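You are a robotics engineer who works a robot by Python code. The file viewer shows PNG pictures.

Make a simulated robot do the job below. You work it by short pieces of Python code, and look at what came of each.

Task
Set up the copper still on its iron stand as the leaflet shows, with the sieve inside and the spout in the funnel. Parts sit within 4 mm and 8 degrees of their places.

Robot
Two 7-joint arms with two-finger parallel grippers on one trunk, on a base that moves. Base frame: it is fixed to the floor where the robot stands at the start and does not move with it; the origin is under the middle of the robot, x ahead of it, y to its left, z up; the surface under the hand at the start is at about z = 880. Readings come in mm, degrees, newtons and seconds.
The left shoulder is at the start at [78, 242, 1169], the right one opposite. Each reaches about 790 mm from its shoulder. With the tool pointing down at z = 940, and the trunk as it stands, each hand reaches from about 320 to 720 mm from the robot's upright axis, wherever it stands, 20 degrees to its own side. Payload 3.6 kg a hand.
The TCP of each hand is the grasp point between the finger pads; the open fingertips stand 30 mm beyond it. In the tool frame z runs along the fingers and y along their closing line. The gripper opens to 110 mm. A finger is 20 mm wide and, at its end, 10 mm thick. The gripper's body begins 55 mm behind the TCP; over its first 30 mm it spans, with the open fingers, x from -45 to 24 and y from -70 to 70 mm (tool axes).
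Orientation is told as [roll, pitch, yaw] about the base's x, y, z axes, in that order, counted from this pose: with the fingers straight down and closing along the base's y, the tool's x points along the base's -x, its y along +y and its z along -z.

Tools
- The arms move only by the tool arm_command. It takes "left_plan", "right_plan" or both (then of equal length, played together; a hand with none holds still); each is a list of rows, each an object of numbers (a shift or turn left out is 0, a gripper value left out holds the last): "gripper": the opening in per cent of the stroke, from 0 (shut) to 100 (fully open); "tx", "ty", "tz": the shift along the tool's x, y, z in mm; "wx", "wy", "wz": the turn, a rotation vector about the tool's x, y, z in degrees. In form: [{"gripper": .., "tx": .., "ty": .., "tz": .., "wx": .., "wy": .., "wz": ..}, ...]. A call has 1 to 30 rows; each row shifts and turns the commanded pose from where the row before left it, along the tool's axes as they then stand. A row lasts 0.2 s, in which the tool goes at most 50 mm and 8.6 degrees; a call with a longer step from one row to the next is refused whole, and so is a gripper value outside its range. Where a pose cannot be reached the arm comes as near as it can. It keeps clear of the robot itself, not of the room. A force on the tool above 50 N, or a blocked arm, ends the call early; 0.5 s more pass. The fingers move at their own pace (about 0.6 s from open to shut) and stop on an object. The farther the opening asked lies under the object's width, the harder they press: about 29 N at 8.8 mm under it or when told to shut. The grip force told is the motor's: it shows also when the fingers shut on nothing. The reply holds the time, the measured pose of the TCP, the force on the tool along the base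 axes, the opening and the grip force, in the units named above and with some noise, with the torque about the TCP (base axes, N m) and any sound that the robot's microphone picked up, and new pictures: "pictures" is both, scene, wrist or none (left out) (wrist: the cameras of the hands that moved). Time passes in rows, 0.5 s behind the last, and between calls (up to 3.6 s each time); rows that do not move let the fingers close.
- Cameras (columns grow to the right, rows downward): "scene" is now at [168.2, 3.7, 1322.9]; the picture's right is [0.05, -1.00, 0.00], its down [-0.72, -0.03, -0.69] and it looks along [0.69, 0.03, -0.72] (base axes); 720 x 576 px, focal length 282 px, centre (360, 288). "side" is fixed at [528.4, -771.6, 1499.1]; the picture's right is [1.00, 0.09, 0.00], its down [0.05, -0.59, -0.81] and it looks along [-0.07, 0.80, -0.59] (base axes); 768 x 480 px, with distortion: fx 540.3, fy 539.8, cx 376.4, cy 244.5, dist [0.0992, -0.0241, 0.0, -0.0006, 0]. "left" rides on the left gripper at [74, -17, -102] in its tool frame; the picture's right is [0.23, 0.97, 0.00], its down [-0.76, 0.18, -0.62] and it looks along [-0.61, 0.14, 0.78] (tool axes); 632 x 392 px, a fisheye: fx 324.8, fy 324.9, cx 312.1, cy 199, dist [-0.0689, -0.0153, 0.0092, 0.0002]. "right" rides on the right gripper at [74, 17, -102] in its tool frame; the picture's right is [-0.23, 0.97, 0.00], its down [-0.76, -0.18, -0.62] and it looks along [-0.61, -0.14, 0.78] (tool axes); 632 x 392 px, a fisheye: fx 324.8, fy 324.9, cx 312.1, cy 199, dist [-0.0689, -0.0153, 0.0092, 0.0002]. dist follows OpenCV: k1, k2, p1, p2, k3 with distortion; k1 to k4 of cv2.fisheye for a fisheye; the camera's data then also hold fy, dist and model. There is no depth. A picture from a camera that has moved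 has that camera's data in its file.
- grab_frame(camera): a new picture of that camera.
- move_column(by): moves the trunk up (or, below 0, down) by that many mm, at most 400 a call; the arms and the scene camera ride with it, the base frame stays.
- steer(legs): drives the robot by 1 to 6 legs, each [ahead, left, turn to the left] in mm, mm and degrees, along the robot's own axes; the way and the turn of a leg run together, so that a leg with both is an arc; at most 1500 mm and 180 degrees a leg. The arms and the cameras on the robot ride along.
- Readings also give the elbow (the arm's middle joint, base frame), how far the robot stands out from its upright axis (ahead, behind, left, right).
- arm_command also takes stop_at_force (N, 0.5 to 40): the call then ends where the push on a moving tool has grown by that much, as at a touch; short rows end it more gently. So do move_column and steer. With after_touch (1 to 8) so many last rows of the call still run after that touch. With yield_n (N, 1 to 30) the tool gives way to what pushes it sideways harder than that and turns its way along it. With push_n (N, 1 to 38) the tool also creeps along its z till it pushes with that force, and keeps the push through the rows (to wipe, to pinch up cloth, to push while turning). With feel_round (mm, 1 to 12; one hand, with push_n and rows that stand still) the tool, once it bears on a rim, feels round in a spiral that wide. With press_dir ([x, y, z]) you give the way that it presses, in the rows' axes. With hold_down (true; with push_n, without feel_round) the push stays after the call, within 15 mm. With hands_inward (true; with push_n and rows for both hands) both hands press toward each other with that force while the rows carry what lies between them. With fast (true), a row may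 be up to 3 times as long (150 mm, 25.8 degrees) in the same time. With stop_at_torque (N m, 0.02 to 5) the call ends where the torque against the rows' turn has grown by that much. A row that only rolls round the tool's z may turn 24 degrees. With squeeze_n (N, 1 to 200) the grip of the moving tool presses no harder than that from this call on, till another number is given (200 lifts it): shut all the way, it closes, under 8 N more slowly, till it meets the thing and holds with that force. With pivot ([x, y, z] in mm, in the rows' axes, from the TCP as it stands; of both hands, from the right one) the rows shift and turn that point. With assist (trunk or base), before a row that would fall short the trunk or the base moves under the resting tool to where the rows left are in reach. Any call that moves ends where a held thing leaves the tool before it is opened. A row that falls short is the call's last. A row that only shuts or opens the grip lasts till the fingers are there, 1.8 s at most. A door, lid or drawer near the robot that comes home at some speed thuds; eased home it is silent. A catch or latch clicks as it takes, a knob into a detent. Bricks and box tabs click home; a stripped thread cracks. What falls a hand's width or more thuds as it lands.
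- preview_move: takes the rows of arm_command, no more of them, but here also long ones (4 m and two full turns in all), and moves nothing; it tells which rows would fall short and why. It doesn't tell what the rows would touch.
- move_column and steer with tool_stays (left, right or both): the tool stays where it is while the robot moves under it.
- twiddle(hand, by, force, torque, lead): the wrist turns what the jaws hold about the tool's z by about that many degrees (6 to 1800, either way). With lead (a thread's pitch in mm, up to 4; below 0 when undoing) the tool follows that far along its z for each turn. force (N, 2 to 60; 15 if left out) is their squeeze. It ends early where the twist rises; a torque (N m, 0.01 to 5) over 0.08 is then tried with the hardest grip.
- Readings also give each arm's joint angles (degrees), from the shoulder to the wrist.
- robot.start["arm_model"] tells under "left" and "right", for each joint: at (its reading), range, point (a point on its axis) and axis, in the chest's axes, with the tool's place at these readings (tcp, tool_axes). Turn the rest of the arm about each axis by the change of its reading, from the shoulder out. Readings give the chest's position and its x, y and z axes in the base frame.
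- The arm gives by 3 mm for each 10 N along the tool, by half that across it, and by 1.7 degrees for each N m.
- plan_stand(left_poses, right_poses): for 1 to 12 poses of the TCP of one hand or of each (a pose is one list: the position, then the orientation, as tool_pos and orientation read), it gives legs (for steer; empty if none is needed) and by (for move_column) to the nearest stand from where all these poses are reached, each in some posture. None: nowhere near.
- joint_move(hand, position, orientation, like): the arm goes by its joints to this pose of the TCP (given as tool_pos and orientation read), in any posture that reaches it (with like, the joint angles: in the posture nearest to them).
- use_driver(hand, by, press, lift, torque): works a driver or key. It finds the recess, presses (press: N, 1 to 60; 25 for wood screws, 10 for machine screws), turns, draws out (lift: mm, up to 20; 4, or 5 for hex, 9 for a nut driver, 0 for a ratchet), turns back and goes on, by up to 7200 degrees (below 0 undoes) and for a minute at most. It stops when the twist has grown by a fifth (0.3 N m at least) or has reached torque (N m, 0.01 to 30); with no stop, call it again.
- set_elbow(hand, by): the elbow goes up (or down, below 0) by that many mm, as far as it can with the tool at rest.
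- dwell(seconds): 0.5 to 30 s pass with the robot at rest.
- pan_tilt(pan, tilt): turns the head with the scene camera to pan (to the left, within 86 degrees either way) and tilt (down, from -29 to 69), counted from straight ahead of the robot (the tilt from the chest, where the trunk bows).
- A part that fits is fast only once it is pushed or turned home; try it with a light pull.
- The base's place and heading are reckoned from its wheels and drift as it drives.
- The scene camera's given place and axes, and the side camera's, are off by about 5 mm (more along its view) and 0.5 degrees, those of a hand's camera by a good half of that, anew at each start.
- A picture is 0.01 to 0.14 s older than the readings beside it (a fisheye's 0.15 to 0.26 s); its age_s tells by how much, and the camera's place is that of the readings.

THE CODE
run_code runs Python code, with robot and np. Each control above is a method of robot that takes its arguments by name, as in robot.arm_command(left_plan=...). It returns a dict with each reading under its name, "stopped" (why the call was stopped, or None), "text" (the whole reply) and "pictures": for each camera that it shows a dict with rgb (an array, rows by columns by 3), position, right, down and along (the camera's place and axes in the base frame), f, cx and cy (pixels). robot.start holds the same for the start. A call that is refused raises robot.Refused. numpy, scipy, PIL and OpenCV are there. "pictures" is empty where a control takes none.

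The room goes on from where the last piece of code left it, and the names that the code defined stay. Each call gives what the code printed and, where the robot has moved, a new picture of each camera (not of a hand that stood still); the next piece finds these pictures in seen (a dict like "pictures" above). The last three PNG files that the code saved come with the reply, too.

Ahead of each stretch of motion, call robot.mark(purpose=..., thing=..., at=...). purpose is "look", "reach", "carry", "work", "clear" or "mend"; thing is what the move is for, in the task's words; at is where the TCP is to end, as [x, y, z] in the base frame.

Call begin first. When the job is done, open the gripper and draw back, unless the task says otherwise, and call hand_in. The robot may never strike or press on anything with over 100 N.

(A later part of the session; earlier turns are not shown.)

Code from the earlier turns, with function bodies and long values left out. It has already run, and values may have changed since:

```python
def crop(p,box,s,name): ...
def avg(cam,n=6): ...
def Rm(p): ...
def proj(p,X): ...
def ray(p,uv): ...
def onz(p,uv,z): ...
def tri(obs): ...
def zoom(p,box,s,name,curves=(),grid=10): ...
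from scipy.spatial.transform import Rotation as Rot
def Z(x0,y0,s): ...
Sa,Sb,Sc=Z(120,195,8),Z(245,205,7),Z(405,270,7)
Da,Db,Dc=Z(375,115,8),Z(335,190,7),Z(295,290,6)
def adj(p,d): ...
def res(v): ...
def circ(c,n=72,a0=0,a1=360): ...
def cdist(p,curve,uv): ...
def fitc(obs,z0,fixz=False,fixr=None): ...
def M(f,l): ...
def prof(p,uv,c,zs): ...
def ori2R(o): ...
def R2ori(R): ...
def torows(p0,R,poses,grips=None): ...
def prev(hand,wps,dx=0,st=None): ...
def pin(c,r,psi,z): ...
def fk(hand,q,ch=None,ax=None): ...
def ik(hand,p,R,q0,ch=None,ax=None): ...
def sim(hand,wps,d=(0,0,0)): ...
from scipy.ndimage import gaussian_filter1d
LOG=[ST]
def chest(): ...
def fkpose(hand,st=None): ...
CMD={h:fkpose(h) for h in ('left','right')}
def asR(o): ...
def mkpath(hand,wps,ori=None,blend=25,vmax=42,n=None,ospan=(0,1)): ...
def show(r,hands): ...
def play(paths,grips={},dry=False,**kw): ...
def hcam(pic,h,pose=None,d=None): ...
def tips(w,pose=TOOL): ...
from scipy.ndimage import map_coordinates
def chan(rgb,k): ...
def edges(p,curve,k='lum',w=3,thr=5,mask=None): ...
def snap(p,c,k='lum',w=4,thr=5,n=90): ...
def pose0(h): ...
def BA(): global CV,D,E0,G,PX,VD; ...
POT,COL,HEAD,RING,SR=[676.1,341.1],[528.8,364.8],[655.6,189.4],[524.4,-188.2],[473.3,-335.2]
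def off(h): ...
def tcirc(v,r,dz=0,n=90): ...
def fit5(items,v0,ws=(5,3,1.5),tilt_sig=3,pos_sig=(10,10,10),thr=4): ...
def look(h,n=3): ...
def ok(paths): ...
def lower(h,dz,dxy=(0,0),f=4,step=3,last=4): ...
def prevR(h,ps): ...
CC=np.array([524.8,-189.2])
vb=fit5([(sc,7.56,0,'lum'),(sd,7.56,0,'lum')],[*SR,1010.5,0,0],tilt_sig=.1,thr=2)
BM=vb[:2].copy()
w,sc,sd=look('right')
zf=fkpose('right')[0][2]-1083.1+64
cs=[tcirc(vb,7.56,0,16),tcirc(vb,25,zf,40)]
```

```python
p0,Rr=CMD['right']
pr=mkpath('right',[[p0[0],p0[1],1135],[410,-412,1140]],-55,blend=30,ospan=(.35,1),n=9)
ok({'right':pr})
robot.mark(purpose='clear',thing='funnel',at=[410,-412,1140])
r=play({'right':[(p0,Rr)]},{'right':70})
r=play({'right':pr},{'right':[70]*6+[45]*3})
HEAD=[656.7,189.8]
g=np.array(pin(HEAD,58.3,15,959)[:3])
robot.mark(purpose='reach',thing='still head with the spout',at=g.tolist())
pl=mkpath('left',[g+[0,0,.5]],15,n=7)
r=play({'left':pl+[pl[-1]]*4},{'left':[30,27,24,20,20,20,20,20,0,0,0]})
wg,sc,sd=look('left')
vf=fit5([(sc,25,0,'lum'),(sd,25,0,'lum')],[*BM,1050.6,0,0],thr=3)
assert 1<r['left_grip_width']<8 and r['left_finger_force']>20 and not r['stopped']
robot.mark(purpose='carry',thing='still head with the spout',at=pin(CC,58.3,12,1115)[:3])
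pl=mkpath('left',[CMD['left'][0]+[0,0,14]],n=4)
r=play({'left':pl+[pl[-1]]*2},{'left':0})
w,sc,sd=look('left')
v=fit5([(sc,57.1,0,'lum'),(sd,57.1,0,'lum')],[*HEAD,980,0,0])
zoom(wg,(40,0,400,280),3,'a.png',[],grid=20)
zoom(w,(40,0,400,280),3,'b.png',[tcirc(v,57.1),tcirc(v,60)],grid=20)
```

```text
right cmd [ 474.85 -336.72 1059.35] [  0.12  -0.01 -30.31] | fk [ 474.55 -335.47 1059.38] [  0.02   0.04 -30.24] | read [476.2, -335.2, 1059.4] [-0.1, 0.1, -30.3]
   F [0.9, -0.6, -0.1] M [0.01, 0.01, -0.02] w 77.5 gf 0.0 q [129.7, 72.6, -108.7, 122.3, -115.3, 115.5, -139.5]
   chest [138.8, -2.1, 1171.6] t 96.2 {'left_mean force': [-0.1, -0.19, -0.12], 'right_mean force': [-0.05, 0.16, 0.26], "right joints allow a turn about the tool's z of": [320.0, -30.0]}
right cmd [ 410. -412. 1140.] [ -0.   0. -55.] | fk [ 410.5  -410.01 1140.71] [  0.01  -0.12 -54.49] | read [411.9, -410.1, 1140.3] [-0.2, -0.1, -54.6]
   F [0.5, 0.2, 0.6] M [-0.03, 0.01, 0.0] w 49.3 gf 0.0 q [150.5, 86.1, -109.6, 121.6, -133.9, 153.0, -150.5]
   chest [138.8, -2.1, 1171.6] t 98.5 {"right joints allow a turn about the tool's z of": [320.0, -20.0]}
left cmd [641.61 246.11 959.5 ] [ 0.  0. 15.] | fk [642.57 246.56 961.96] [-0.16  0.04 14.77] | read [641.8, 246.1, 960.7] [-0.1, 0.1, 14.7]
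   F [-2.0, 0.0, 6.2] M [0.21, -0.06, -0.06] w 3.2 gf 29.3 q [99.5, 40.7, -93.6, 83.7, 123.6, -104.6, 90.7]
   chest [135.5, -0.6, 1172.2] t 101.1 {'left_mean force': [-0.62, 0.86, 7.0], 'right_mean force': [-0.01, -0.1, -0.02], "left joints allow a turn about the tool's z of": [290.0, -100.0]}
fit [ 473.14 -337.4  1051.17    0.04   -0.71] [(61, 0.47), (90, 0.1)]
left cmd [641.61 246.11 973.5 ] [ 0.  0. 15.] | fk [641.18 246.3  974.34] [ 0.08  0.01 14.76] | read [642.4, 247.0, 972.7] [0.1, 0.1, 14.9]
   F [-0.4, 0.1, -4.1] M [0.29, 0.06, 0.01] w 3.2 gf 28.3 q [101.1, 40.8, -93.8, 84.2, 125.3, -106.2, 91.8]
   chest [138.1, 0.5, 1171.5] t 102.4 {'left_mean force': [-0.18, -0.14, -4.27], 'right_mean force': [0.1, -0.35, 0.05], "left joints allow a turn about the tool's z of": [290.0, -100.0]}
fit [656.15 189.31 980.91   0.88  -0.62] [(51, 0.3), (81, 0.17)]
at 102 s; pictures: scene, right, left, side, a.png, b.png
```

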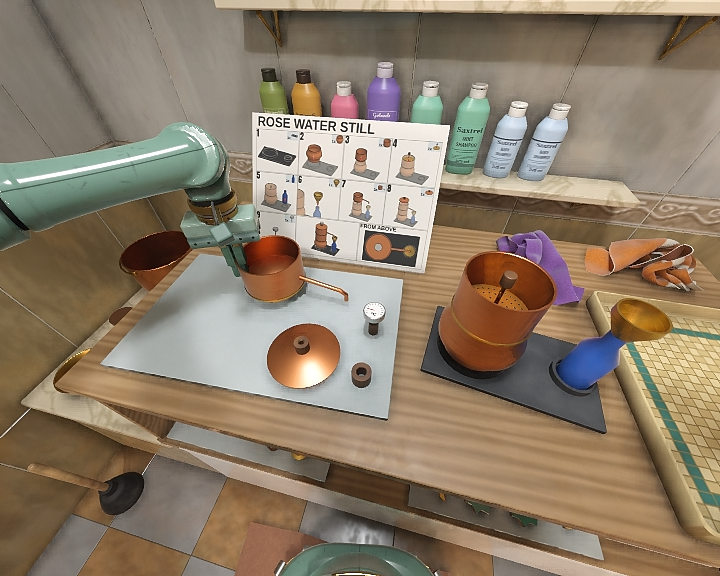

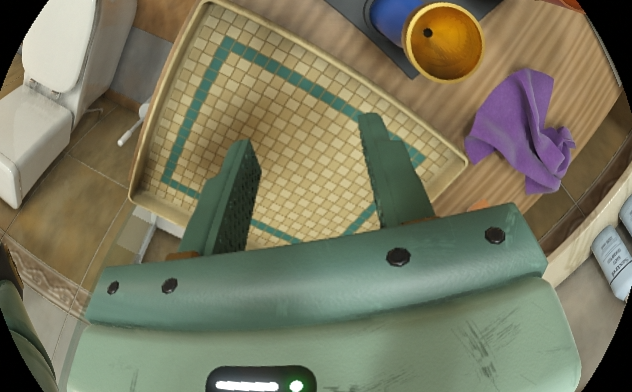

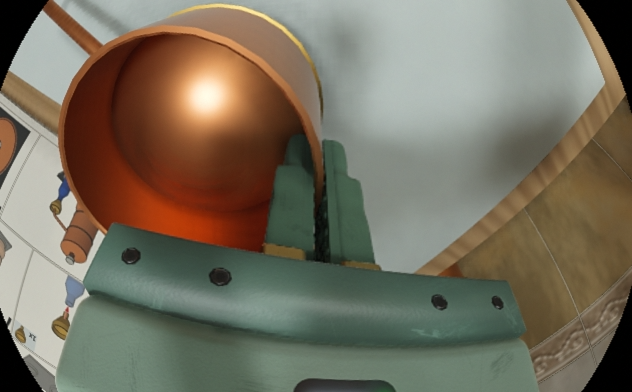

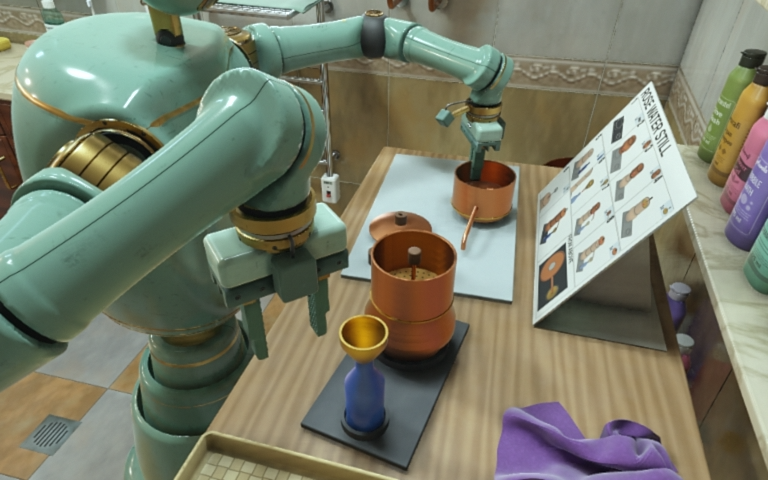

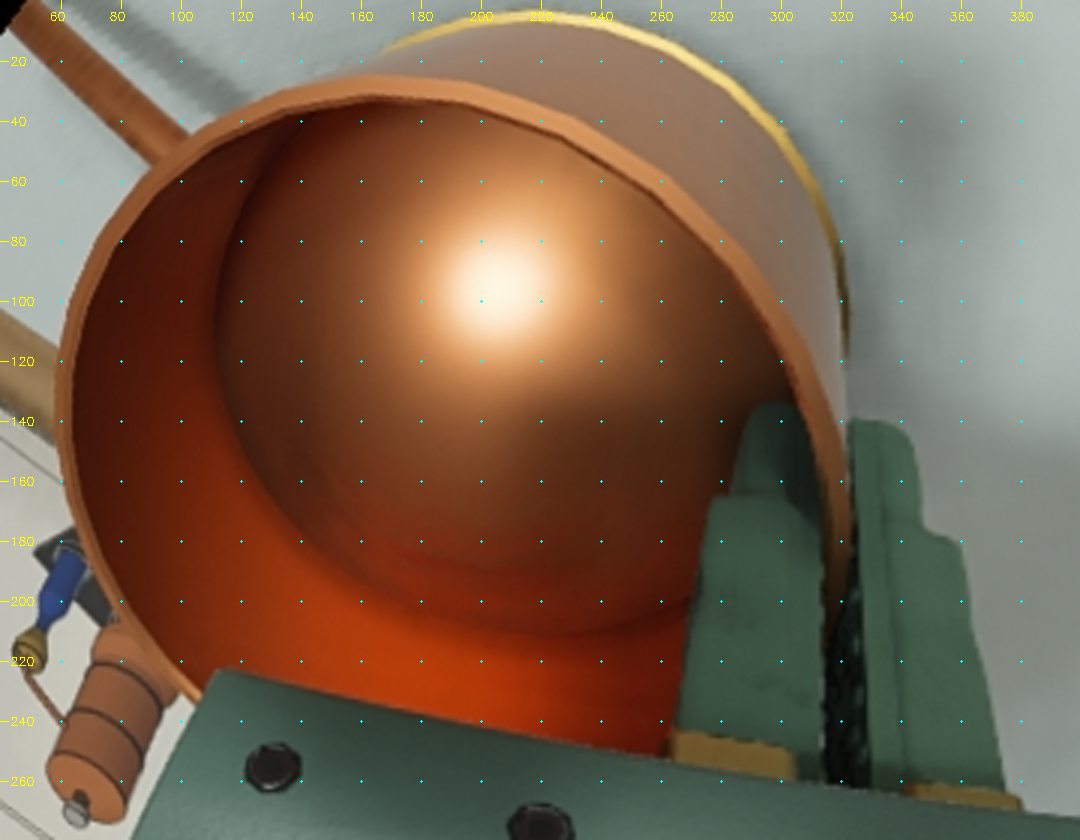

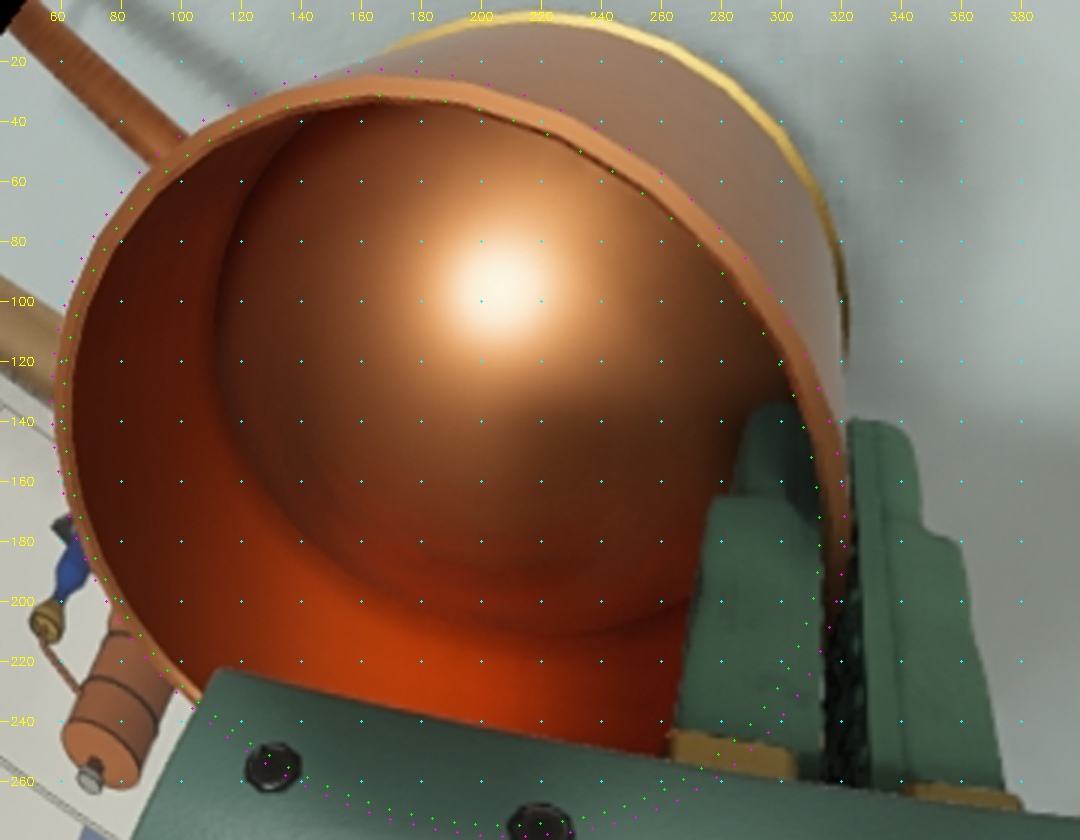

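```python
def spout(v,az):
    d=np.array([np.cos(np.radians(az)),np.sin(np.radians(az)),0]); Rt=Rot.from_rotvec(np.radians([v[3],v[4],0])).as_matrix()
    K=np.array([d*59.5+[0,0,-42.5],d*143.7+[0,0,-54.3],d*155+[0,0,-62],d*155+[0,0,-77]])
    return np.vstack([np.linspace(K[i],K[i+1],n) for i,n in enumerate((20,4,5))])@Rt.T+v[:3]
v[3:]=[.3,-.1]
zoom(sd,(440,150,530,260),8,'a.png',[spout(v,-106.2),tcirc(v,57.1)],grid=0);zoom(sc,(230,225,360,315),8,'b.png',[spout(v,-106.2),tcirc(v,57.1)],grid=0)
vc=fit5([(sc,55.3,0,'lum'),(sd,55.3,0,'lum')],[*CC,1055.5,0,0],tilt_sig=.3)
vf=fit5([(sc,25,0,'lum'),(sd,25,0,'lum')],vf,thr=3)
print(np.degrees(np.arctan2(*(vf[:2]-vc[:2])[::-1])),np.degrees(np.arctan2(*(np.array(SR)-RING)[::-1])))
```

```text
fit [ 524.76 -189.3  1055.92   -0.18    0.19] [(72, 0.17), (86, 0.27)]
fit [ 473.05 -337.53 1051.28   -0.05   -0.62] [(64, 0.51), (90, 0.09)]
-109.22856727649511 -109.16842513352007
at 102 s; pictures: a.png, b.png
```

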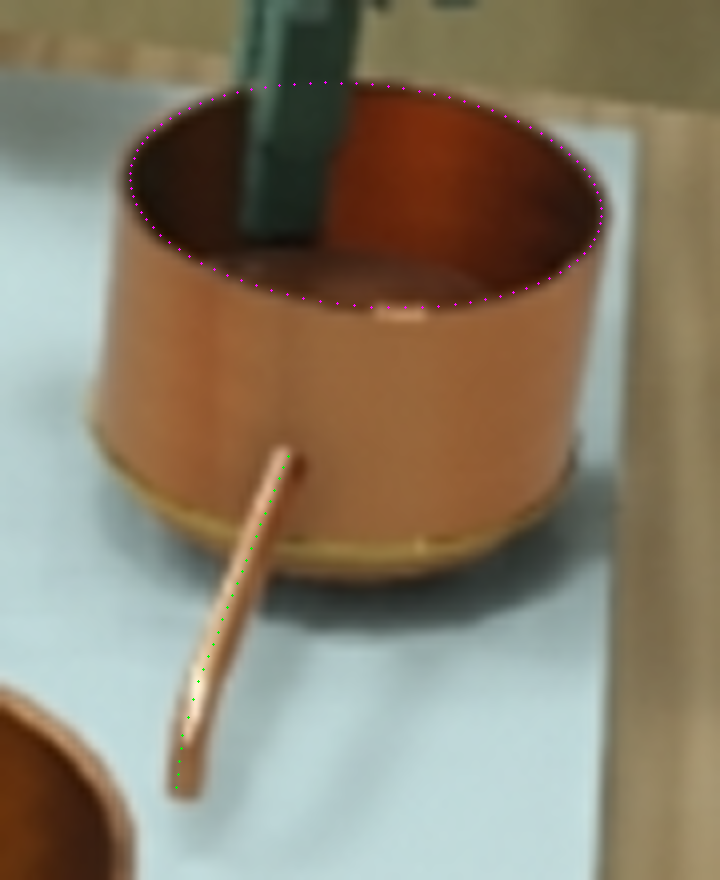

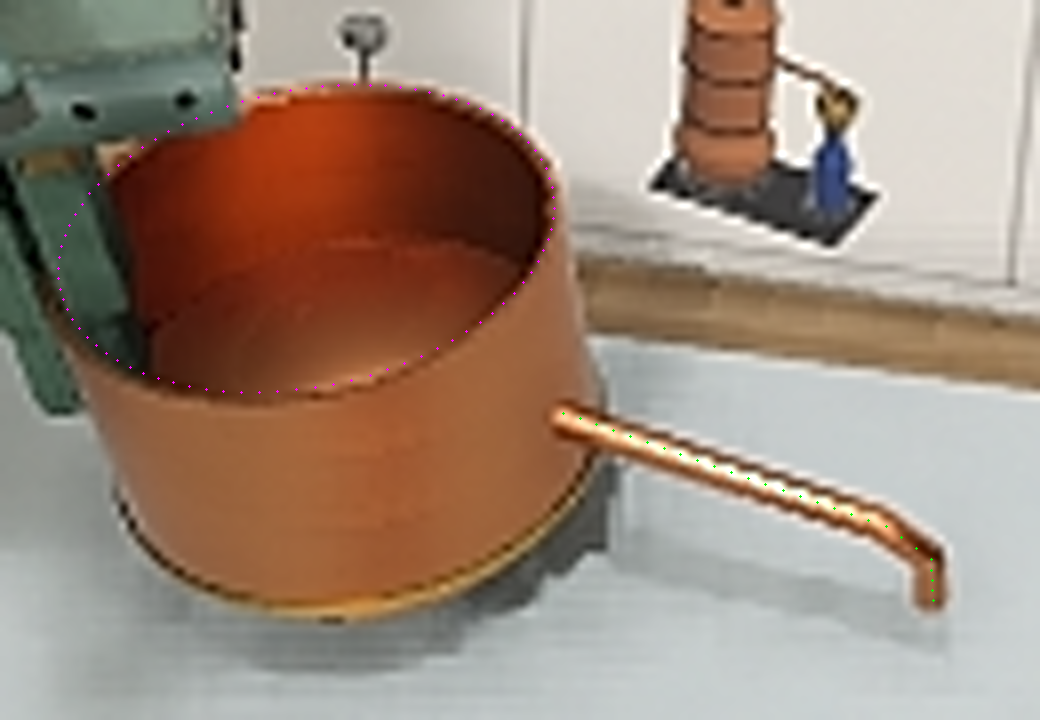

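```python
p,R=fkpose('left'); ot=R.T@(v[:3]-p); CC=vc[:2].copy()
Rp=ori2R([-0.1,0,11.5]); p0=CMD['left'][0]
e=np.r_[CC+[-0.2,.6],1150]-Rp@ot
pl=mkpath('left',[[p0[0],p0[1],1090],[600,130,1163],[e[0],e[1],1163],e],Rp,blend=[60,60,18],vmax=33,ospan=(.2,.9))
print(e,len(pl)); print([(round((q+R_@ot)[1]),round((q+R_@ot)[2]-81)) for q,R_ in pl])
ok({'left':pl}); r=play({'left':pl},{'left':0})
w,sc,sd=look('left')
p,R=fkpose('left'); print(p+R@ot)
v=fit5([(sc,57.1,0,'lum'),(sd,57.1,0,'lum')],np.r_[p+R@ot,0,0],tilt_sig=.5)
cs=[tcirc(v,57.1),spout(v,-109.2),tcirc(vc,55.3),tcirc(v,61.5,-66)]
zoom(sd,(330,160,475,350),6,'a.png',cs,grid=0);zoom(sc,(450,175,690,345),5,'b.png',cs,grid=0);zoom(w,(40,0,400,280),3,'c.png',cs,grid=0)
```

```text
[ 512.86 -130.97 1143.24] 23
[(189, 903), (189, 913), (189, 927), (189, 947), (188, 972), (181, 1000), (165, 1025), (143, 1044), (119, 1060), (94, 1073), (67, 1082), (39, 1087), (10, 1089), (-18, 1089), (-47, 1089), (-75, 1089), (-104, 1089), (-132, 1089), (-156, 1089), (-174, 1089), (-186, 1082), (-189, 1073), (-189, 1069)]
left cmd [ 512.86 -130.97 1143.24] [-0.1  0.  11.5] | fk [ 511.72 -129.7  1144.56] [-0.24 -0.13 11.53] | read [512.7, -130.5, 1143.5] [-0.2, -0.1, 11.5]
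   F [0.5, 0.2, -3.5] M [0.23, 0.04, 0.01] w 3.2 gf 29.2 q [125.5, -12.4, -91.8, 64.7, 154.5, -115.2, 127.5]
   chest [138.0, -0.0, 1171.7] t 107.4 {"left joints allow a turn about the tool's z of": [330.0, -50.0]}
[ 523.43 -187.41 1151.46]
fit [ 521.79 -186.58 1150.21    0.35    0.08] [(55, 0.15), (76, 0.35)]
at 107 s; pictures: scene, left, side, a.png, b.png, c.png
```

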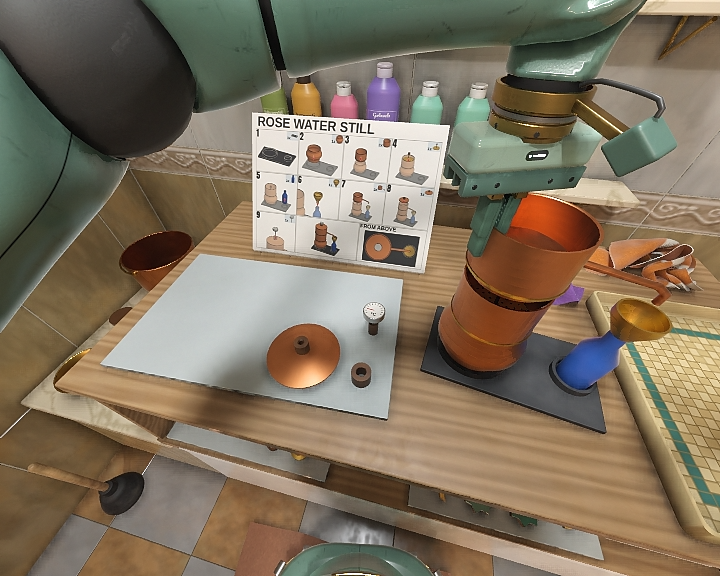

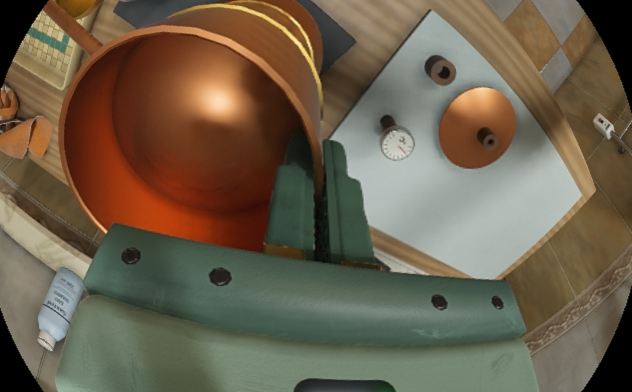

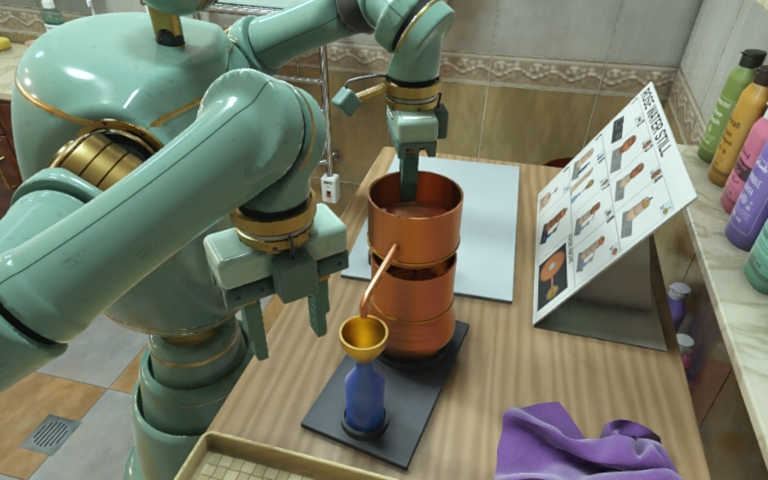

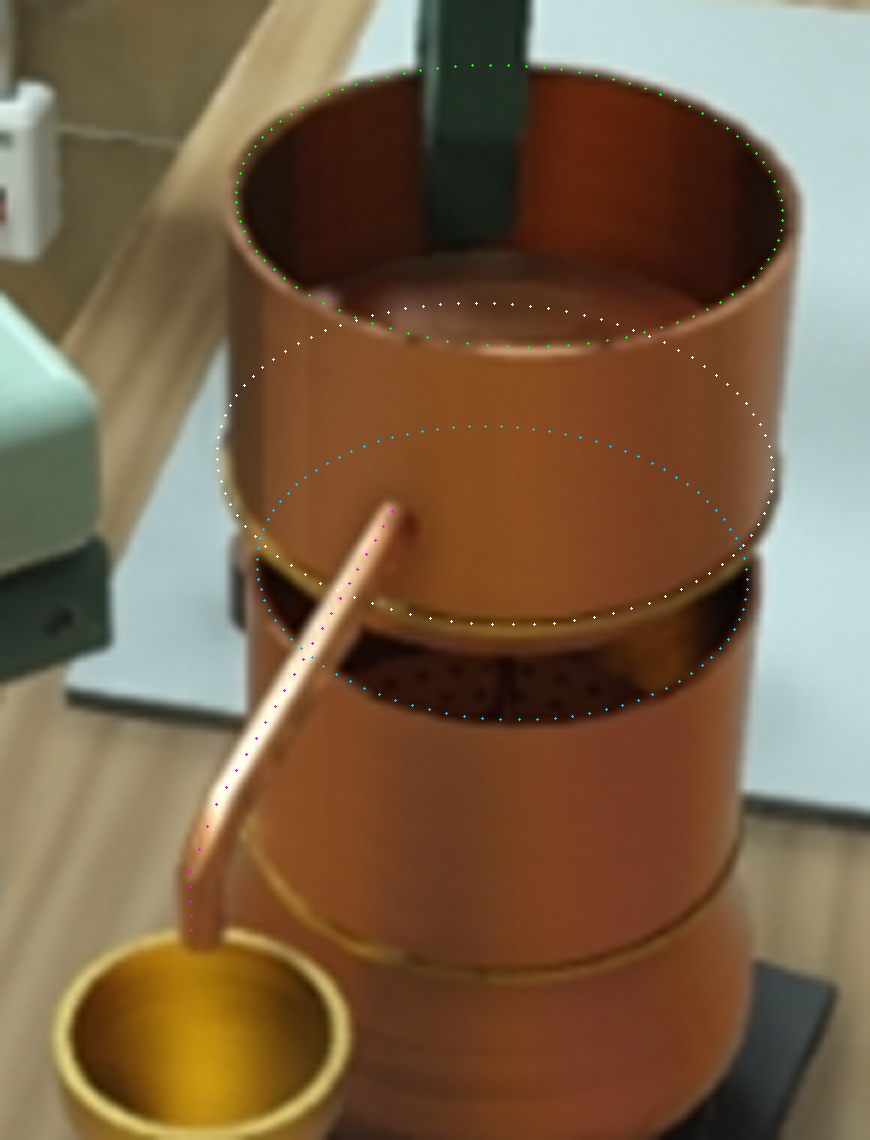

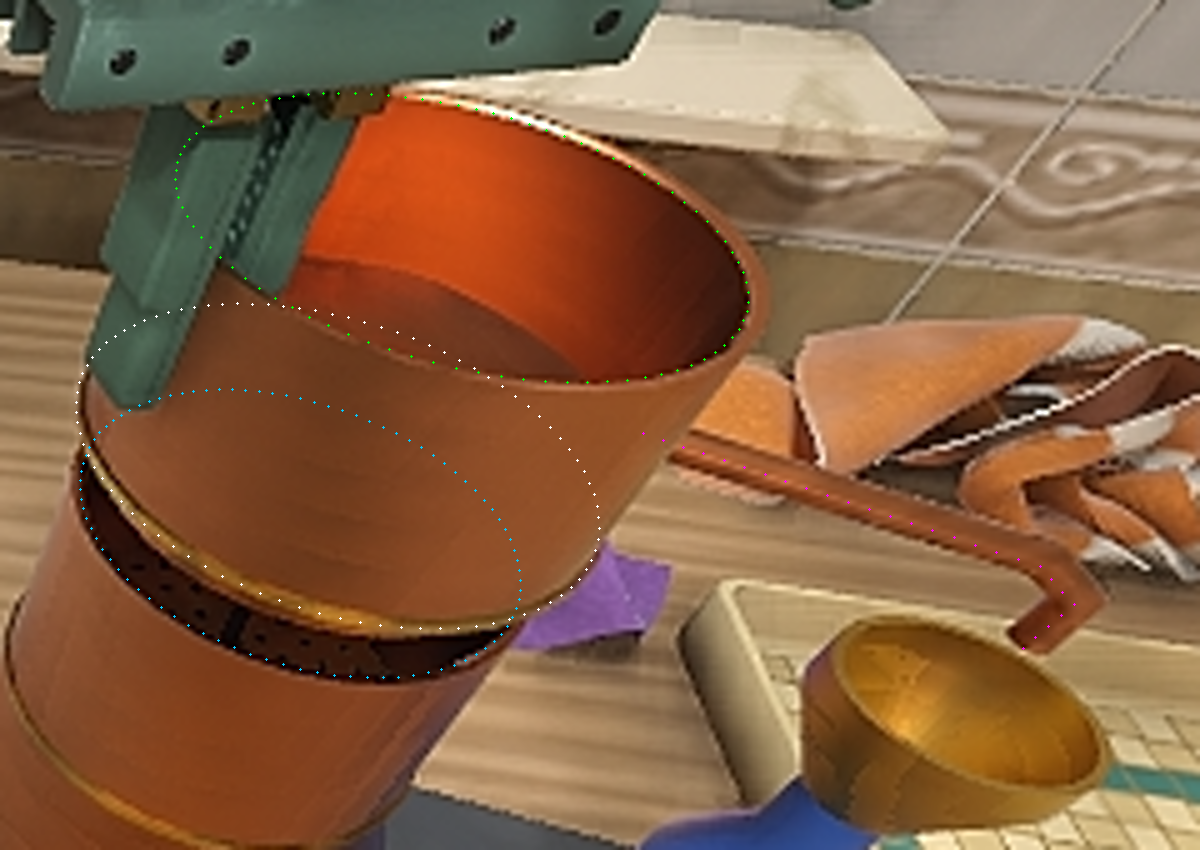

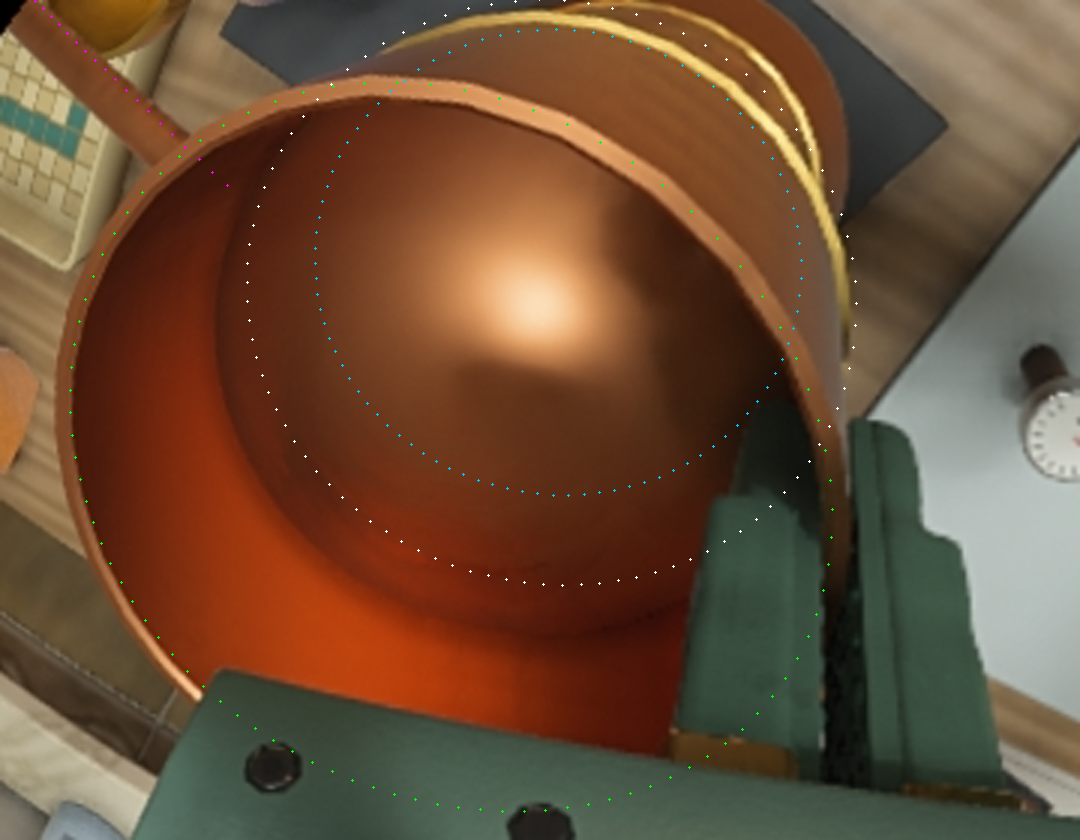

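```python
def sil(p,c,r,z0,z1,w=5):
    d=np.array(c[:2])-p['position'][:2]; L_=np.linalg.norm(d); a0=np.arctan2(d[1],d[0]); out=[]
    o=np.arange(-w-2,w+2.01,.1); im=p['rgb'].astype(float)
    for sg in(1,-1):
        a=a0+sg*np.arcsin((r+o)/L_); T_=np.sqrt(L_**2-r*r); gs=[]
        for z in np.linspace(z0,z1,25):
            q=proj(p,np.c_[p['position'][0]+T_*np.cos(a),p['position'][1]+T_*np.sin(a),np.full(len(a),z)])
            pr=np.array([map_coordinates(im[...,k],[q[:,1],q[:,0]],order=1) for k in range(3)])
            g=np.linalg.norm(gaussian_filter1d(pr,5,order=1,axis=1),axis=0); gs.append(g/g.max())
        g=np.mean(gs,0); out.append(a[20+g[20:-20].argmax()])
    return np.mean(out),L_*np.sin((out[0]-out[1])/2)
def axis2(ps,c,r,z0,z1,w=5):
    Mx=[];b=[];rs=[]
    for p in ps:
        a,rr=sil(p,c,r,z0,z1,w); n=np.array([-np.sin(a),np.cos(a)]); Mx.append(n); b.append(n@p['position'][:2]); rs.append(round(rr,1))
    return np.linalg.lstsq(np.array(Mx),np.array(b),rcond=None)[0],rs
print('head',axis2([sc,sd],[523,-187],59.6,1095,1145),axis2([sc,sd],[523,-187],59.6,1092,1115),axis2([sc,sd],[523,-187],59.6,1120,1145))
print('col',axis2([sc,sd],CC,58,1000,1050),axis2([sc,sd],CC,58,1025,1052))
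print(fit5([(sc,56.8,0,'lum'),(sd,56.8,0,'lum')],v+[.7,-.5,0,0,0],tilt_sig=.1,ws=(1.5,1.5)))
```

```text
head (array([ 522.97, -190.85]), [np.float64(57.8), np.float64(60.1)]) (array([ 523.04, -185.87]), [np.float64(61.9), np.float64(60.3)]) (array([ 522.92, -190.88]), [np.float64(57.8), np.float64(60.0)])
col (array([ 525.11, -190.33]), [np.float64(57.5), np.float64(58.2)]) (array([ 525.11, -190.7 ]), [np.float64(57.2), np.float64(58.2)])
fit [ 521.51 -186.86 1150.22    0.35    0.07] [(57, 0.17), (74, 0.44)]
[ 521.51 -186.86 1150.22    0.35    0.07]
at 107 s; pictures: none, as the robot has not moved
```

```python
r=lower('left',30.5,(2.0,-2.1),f=5,last=5)
w,sc,sd=look('left')
p,R=fkpose('left'); print(p+R@ot)
v=fit5([(sc,57.1,0,'lum'),(sd,57.1,0,'lum')],np.r_[p+R@ot,0,0],tilt_sig=.5)
print(axis2([sc,sd],CC,59.6,1075,1115),axis2([sc,sd],CC,58,1000,1040))
cs=[tcirc(v,57.1),spout(v,-109.2)]
zoom(sd,(330,170,475,360),6,'a.png',cs,grid=0);zoom(sc,(440,185,690,355),5,'b.png',cs,grid=0)
```

```text
STOPPED stopped in row 12 (left hand): the force on the tool changed by as much as was asked; the commanded pose now lies on the row's line, as far along as the tool got
left cmd [ 513.82 -131.7  1119.83] [-0.27 -0.12 11.56] | fk [ 513.82 -131.7  1119.83] [-0.27 -0.12 11.56] | read [513.9, -131.2, 1119.1] [-0.2, -0.1, 11.5]
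   F [-0.1, 0.4, -3.3] M [0.25, 0.05, 0.0] w 3.2 gf 28.6 q [122.8, -12.3, -92.8, 66.5, 150.7, -112.1, 126.9]
   chest [137.9, 0.1, 1171.6] t 110.2 {"left joints allow a turn about the tool's z of": [330.0, -60.0], 'stopped in row 12 (left hand)': "the force on the tool changed by as much as was asked; the commanded pose now lies on the row's line, as far along as the tool got"}
[ 525.56 -189.39 1126.77]
fit [ 524.15 -188.73 1125.08    0.41   -0.12] [(49, 0.28), (76, 0.44)]
(array([ 524.72, -192.96]), [np.float64(57.6), np.float64(60.3)]) (array([ 525.11, -190.15]), [np.float64(57.6), np.float64(58.2)])
at 110 s; pictures: scene, left, side, a.png, b.png
```

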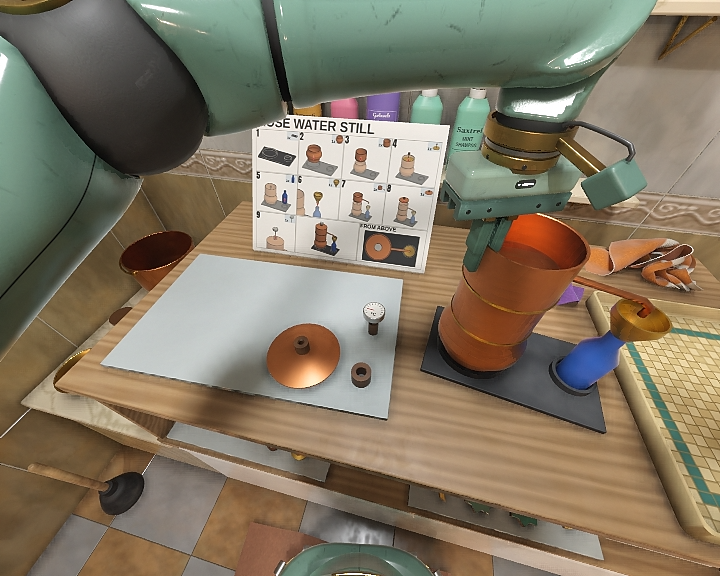

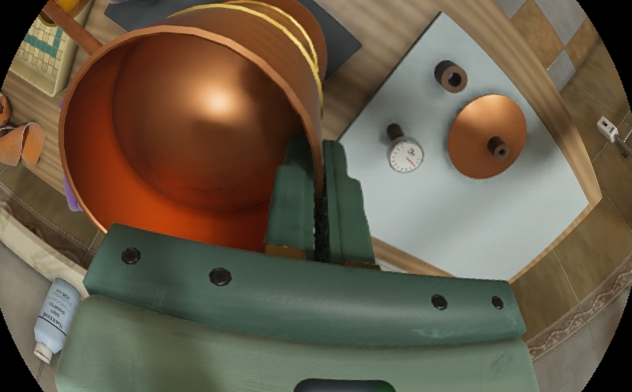

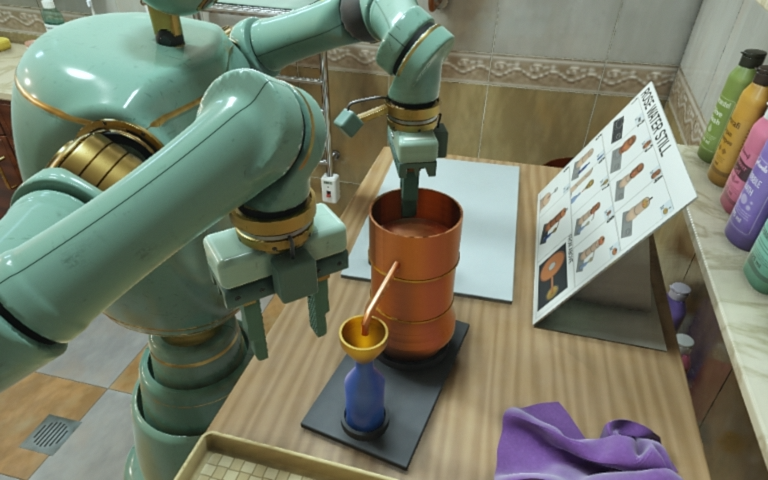

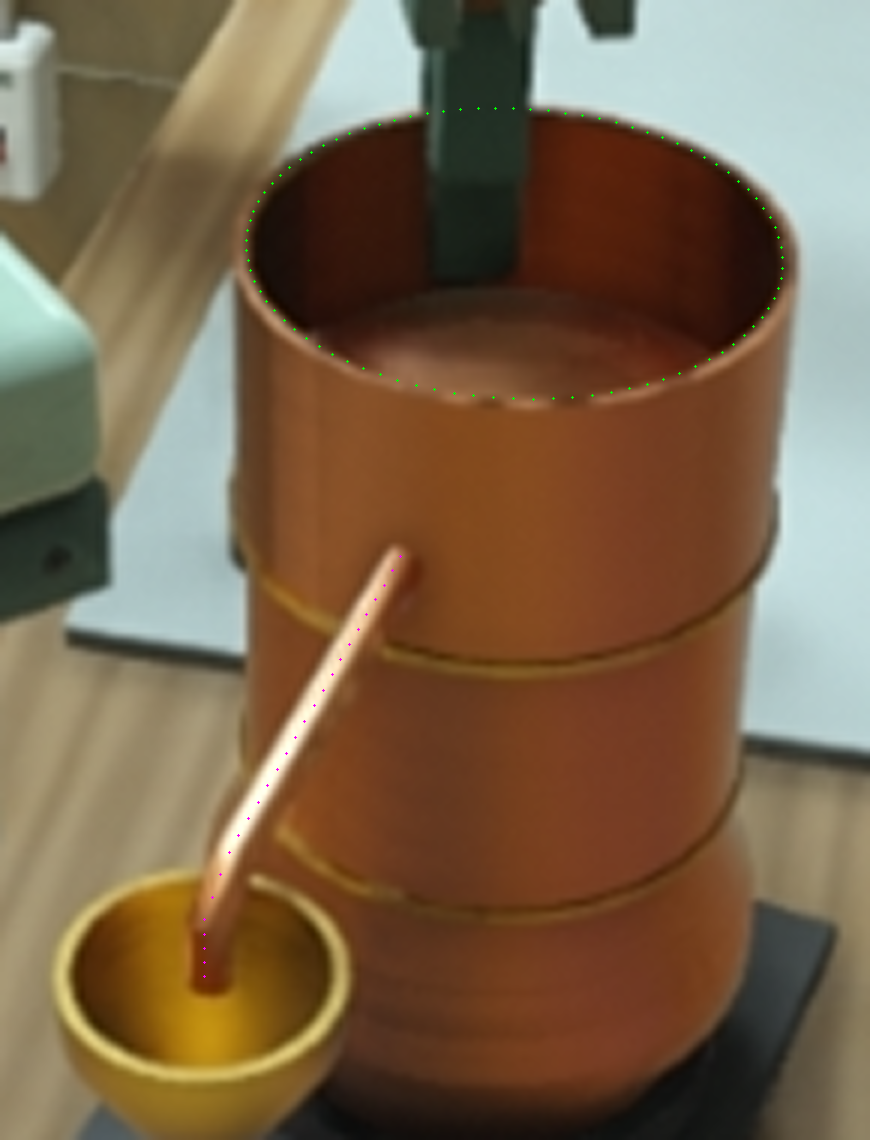

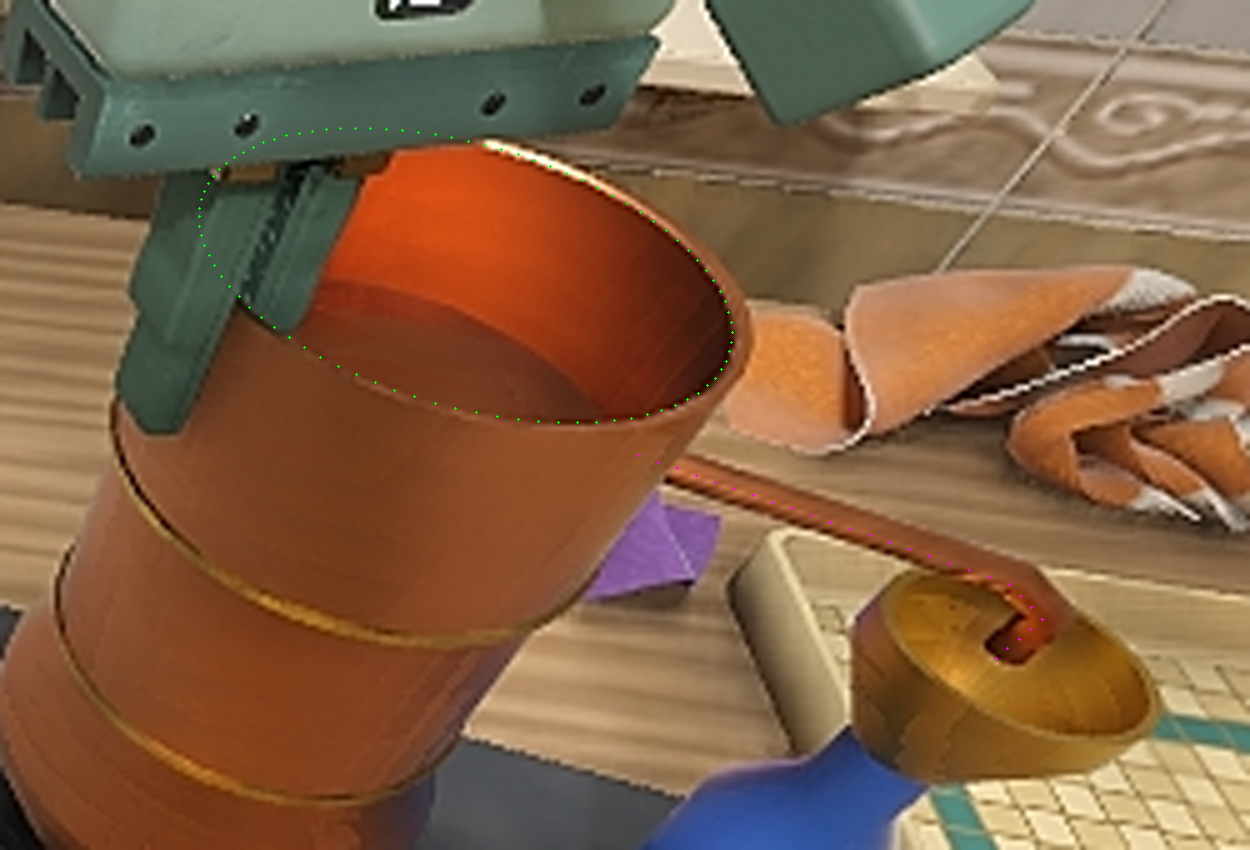

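```python
LID=[495.3,105.3]; TH=[551.3,-13.2]
for nm,c,z0,z1 in (('lid',LID,921,1185),('th',TH,943,1225)):
  for psi,pit in [(-45,-10),(-45,-14),(-45,-18),(-45,-24),(-60,-14)]:
    Rg=ori2R([0,pit,psi]); t=-Rg[:,2]*(22 if nm=='lid' else 16)
    ps=[(CMD['left'][0]+[0,0,60],CMD['left'][1]),(np.r_[c,1100]+t,Rg),(np.r_[c,z0]+t,Rg),(np.r_[c,z1-30]+t,Rg),(np.r_[CC,z1]+t,Rg),(np.r_[CC,z1-40]+t,Rg)]
    q=np.array(LOG[-1]['left_joint angles']); qs=[]
    for p,R in ps: q,e=ik('left',p,R,q,*chest()); qs.append((np.round(q).astype(int).tolist(),round(float(e),1)))
    print(nm,psi,pit,prevR('left',ps)[:110],qs[2],qs[4])
kz=np.arange(932,904,-2.)
print(np.c_[kz,prof(CV['side'],M(Da,[(159,800),(160,860),(175,879),(207,886),(240,879),(256,860),(258,800)]),LID,kz),prof(CV['scene0'],M(Sb,[(406,710),(417,755),(435,772),(462,778),(490,770),(505,745)]),LID,kz)])
```

```text
lid -45 -10 every row is in reach ([63, 32, -57, 124, 114, -136, 82], 0.0) ([127, -23, -79, 46, 145, -122, 70], 0.1)
lid -45 -14 every row is in reach ([56, 31, -51, 127, 111, -138, 81], 0.0) ([120, -21, -70, 54, 135, -124, 77], 0.0)
lid -45 -18 every row is in reach ([52, 31, -47, 130, 106, -136, 77], 0.0) ([117, -18, -67, 61, 129, -123, 79], 0.0)
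lid -45 -24 every row is in reach ([44, 31, -40, 133, 98, -133, 70], 0.0) ([114, -15, -65, 71, 121, -119, 81], 0.0)
lid -60 -14 every row is in reach ([50, 27, -42, 125, 118, -149, 69], 0.0) ([118, -20, -66, 54, 134, -125, 62], 0.0)
th -45 -10 left hand would fall short: row 5 (row 5: joint 2 at its end (1 is at the shoulder); short by 11.0 mm and 0.0  ([72, 10, -62, 99, 109, -134, 80], 0.0) ([136, -23, -90, 42, 159, -117, 63], 6.9)
th -45 -14 every row is in reach ([70, 11, -62, 102, 104, -130, 78], 0.0) ([127, -23, -71, 45, 141, -126, 73], 0.0)
th -45 -18 every row is in reach ([69, 13, -62, 106, 98, -125, 75], 0.0) ([124, -20, -68, 54, 134, -123, 75], 0.0)
th -45 -24 every row is in reach ([67, 16, -62, 111, 91, -117, 72], 0.0) ([121, -16, -66, 64, 126, -118, 77], 0.0)
th -60 -14 every row is in reach ([61, 6, -49, 101, 107, -145, 65], 0.0) ([124, -23, -65, 45, 139, -128, 59], 0.0)
[[932.      nan    nan]
 [930.      nan    nan]
 [928.      nan  11.99]
 [926.    11.57  11.96]
 [924.    11.49  11.94]
 [922.    11.42  11.91]
 [920.    11.34  11.89]
 [918.    11.26  11.86]
 [916.    11.18  11.84]
 [914.    11.1   11.82]
 [912.    11.02  11.17]
 [910.     9.94  10.22]
 [908.     7.24   8.81]
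 [906.     4.41   7.4 ]]
at 110 s; pictures: scene, side
```

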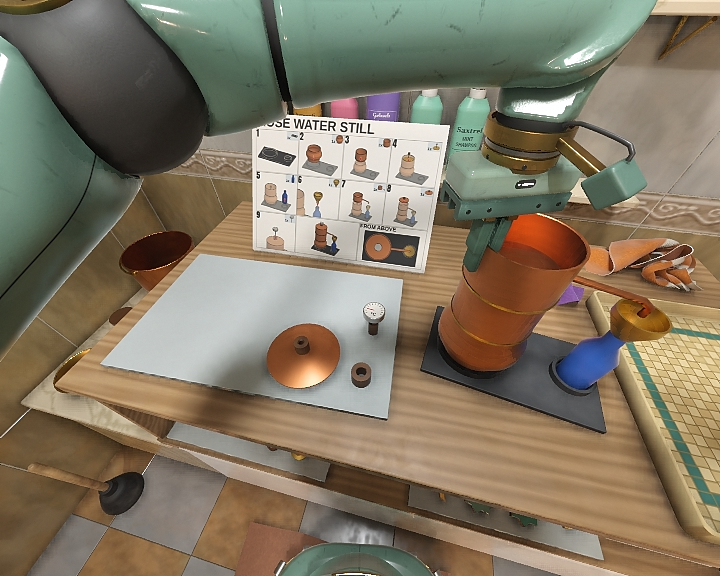

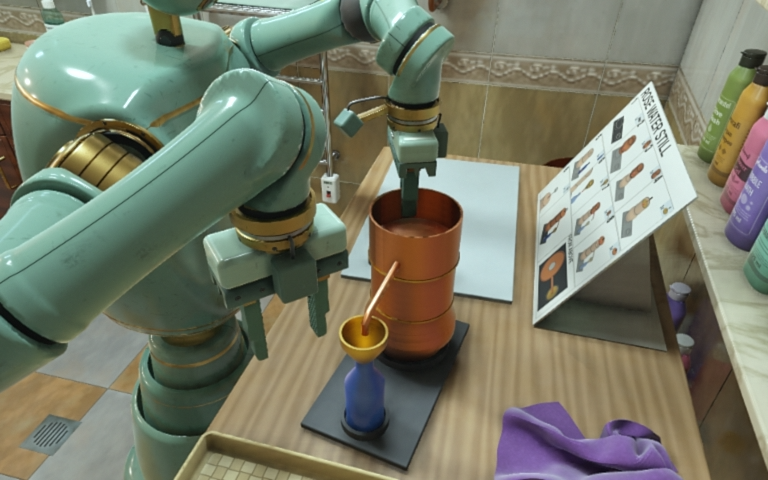

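```python
p0,Rr=CMD['left']
Rg=ori2R([0,-15,-20]); g=np.r_[LID,922]-Rg[:,2]*23.3
pl=mkpath('left',[[p0[0],p0[1],1185],[500,-20,1170],[g[0],g[1],1060],g+[0,0,32]],Rg,blend=[20,70,55],ospan=(.15,.9),vmax=38)
ok({'left':pl})
robot.mark(purpose='clear',thing='still head with the spout',at=[p0[0],p0[1],1175])
r=play({'left':[(p0,Rr)]},{'left':22})
robot.mark(purpose='reach',thing='lid of the still',at=g.tolist())
r=play({'left':pl},{'left':[22]*7+[42]*(len(pl)-7)})
w,sc,sd=look('left')
vh=fit5([(sc,57.0,0,'lum'),(sd,57.0,0,'lum')],v,tilt_sig=.5)
print(axis2([sc,sd],CC,59.6,1075,1115),axis2([sc,sd],CC,58,1000,1040))
vl=fit5([(w,62.3,0,'br')],[*LID,896,0,0],tilt_sig=.1)
zoom(w,(190,0,440,220),5,'a.png',[circ([*LID,896,62.3]),circ([*LID,929,11.8],24),circ([*LID,912,11.8],24)],grid=20)
```

```text
left cmd [ 513.82 -131.7  1119.83] [-0.27 -0.12 11.56] | fk [ 514.29 -131.5  1120.19] [-0.14 -0.07 11.49] | read [515.0, -131.6, 1120.1] [-0.1, 0.0, 11.5]
   F [-1.0, 4.6, 3.1] M [0.06, 0.03, -0.04] w 23.6 gf 0.0 q [122.8, -12.4, -92.8, 66.2, 150.9, -112.4, 126.8]
   chest [136.7, 1.3, 1172.3] t 110.7 {'left_mean force': [-0.26, 2.51, 0.68], 'right_mean force': [0.28, -0.21, 0.0], "left joints allow a turn about the tool's z of": [330.0, -60.0]}
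left cmd [489.63 107.36 976.51] [  0. -15. -20.] | fk [490.18 106.46 975.77] [ -0.3  -14.76 -20.3 ] | read [490.5, 107.3, 974.6] [-0.3, -14.7, -20.4]
   F [0.1, -0.8, -0.4] M [-0.01, 0.01, -0.04] w 46.3 gf 0.1 q [94.1, 38.5, -86.6, 129.1, 106.7, -105.8, 103.6]
   chest [136.9, 0.8, 1172.1] t 114.3 {"left joints allow a turn about the tool's z of": [300.0, -70.0]}
fit [ 524.94 -191.47 1124.35    0.31    0.31] [(85, 0.1), (73, 0.24)]
(array([ 525.16, -192.22]), [np.float64(59.2), np.float64(60.6)]) (array([ 525.36, -191.42]), [np.float64(57.4), np.float64(58.3)])
fit [498.37 104.53 895.92  -0.01  -0.02] [(72, 0.1)]
at 114 s; pictures: scene, left, side, a.png
```

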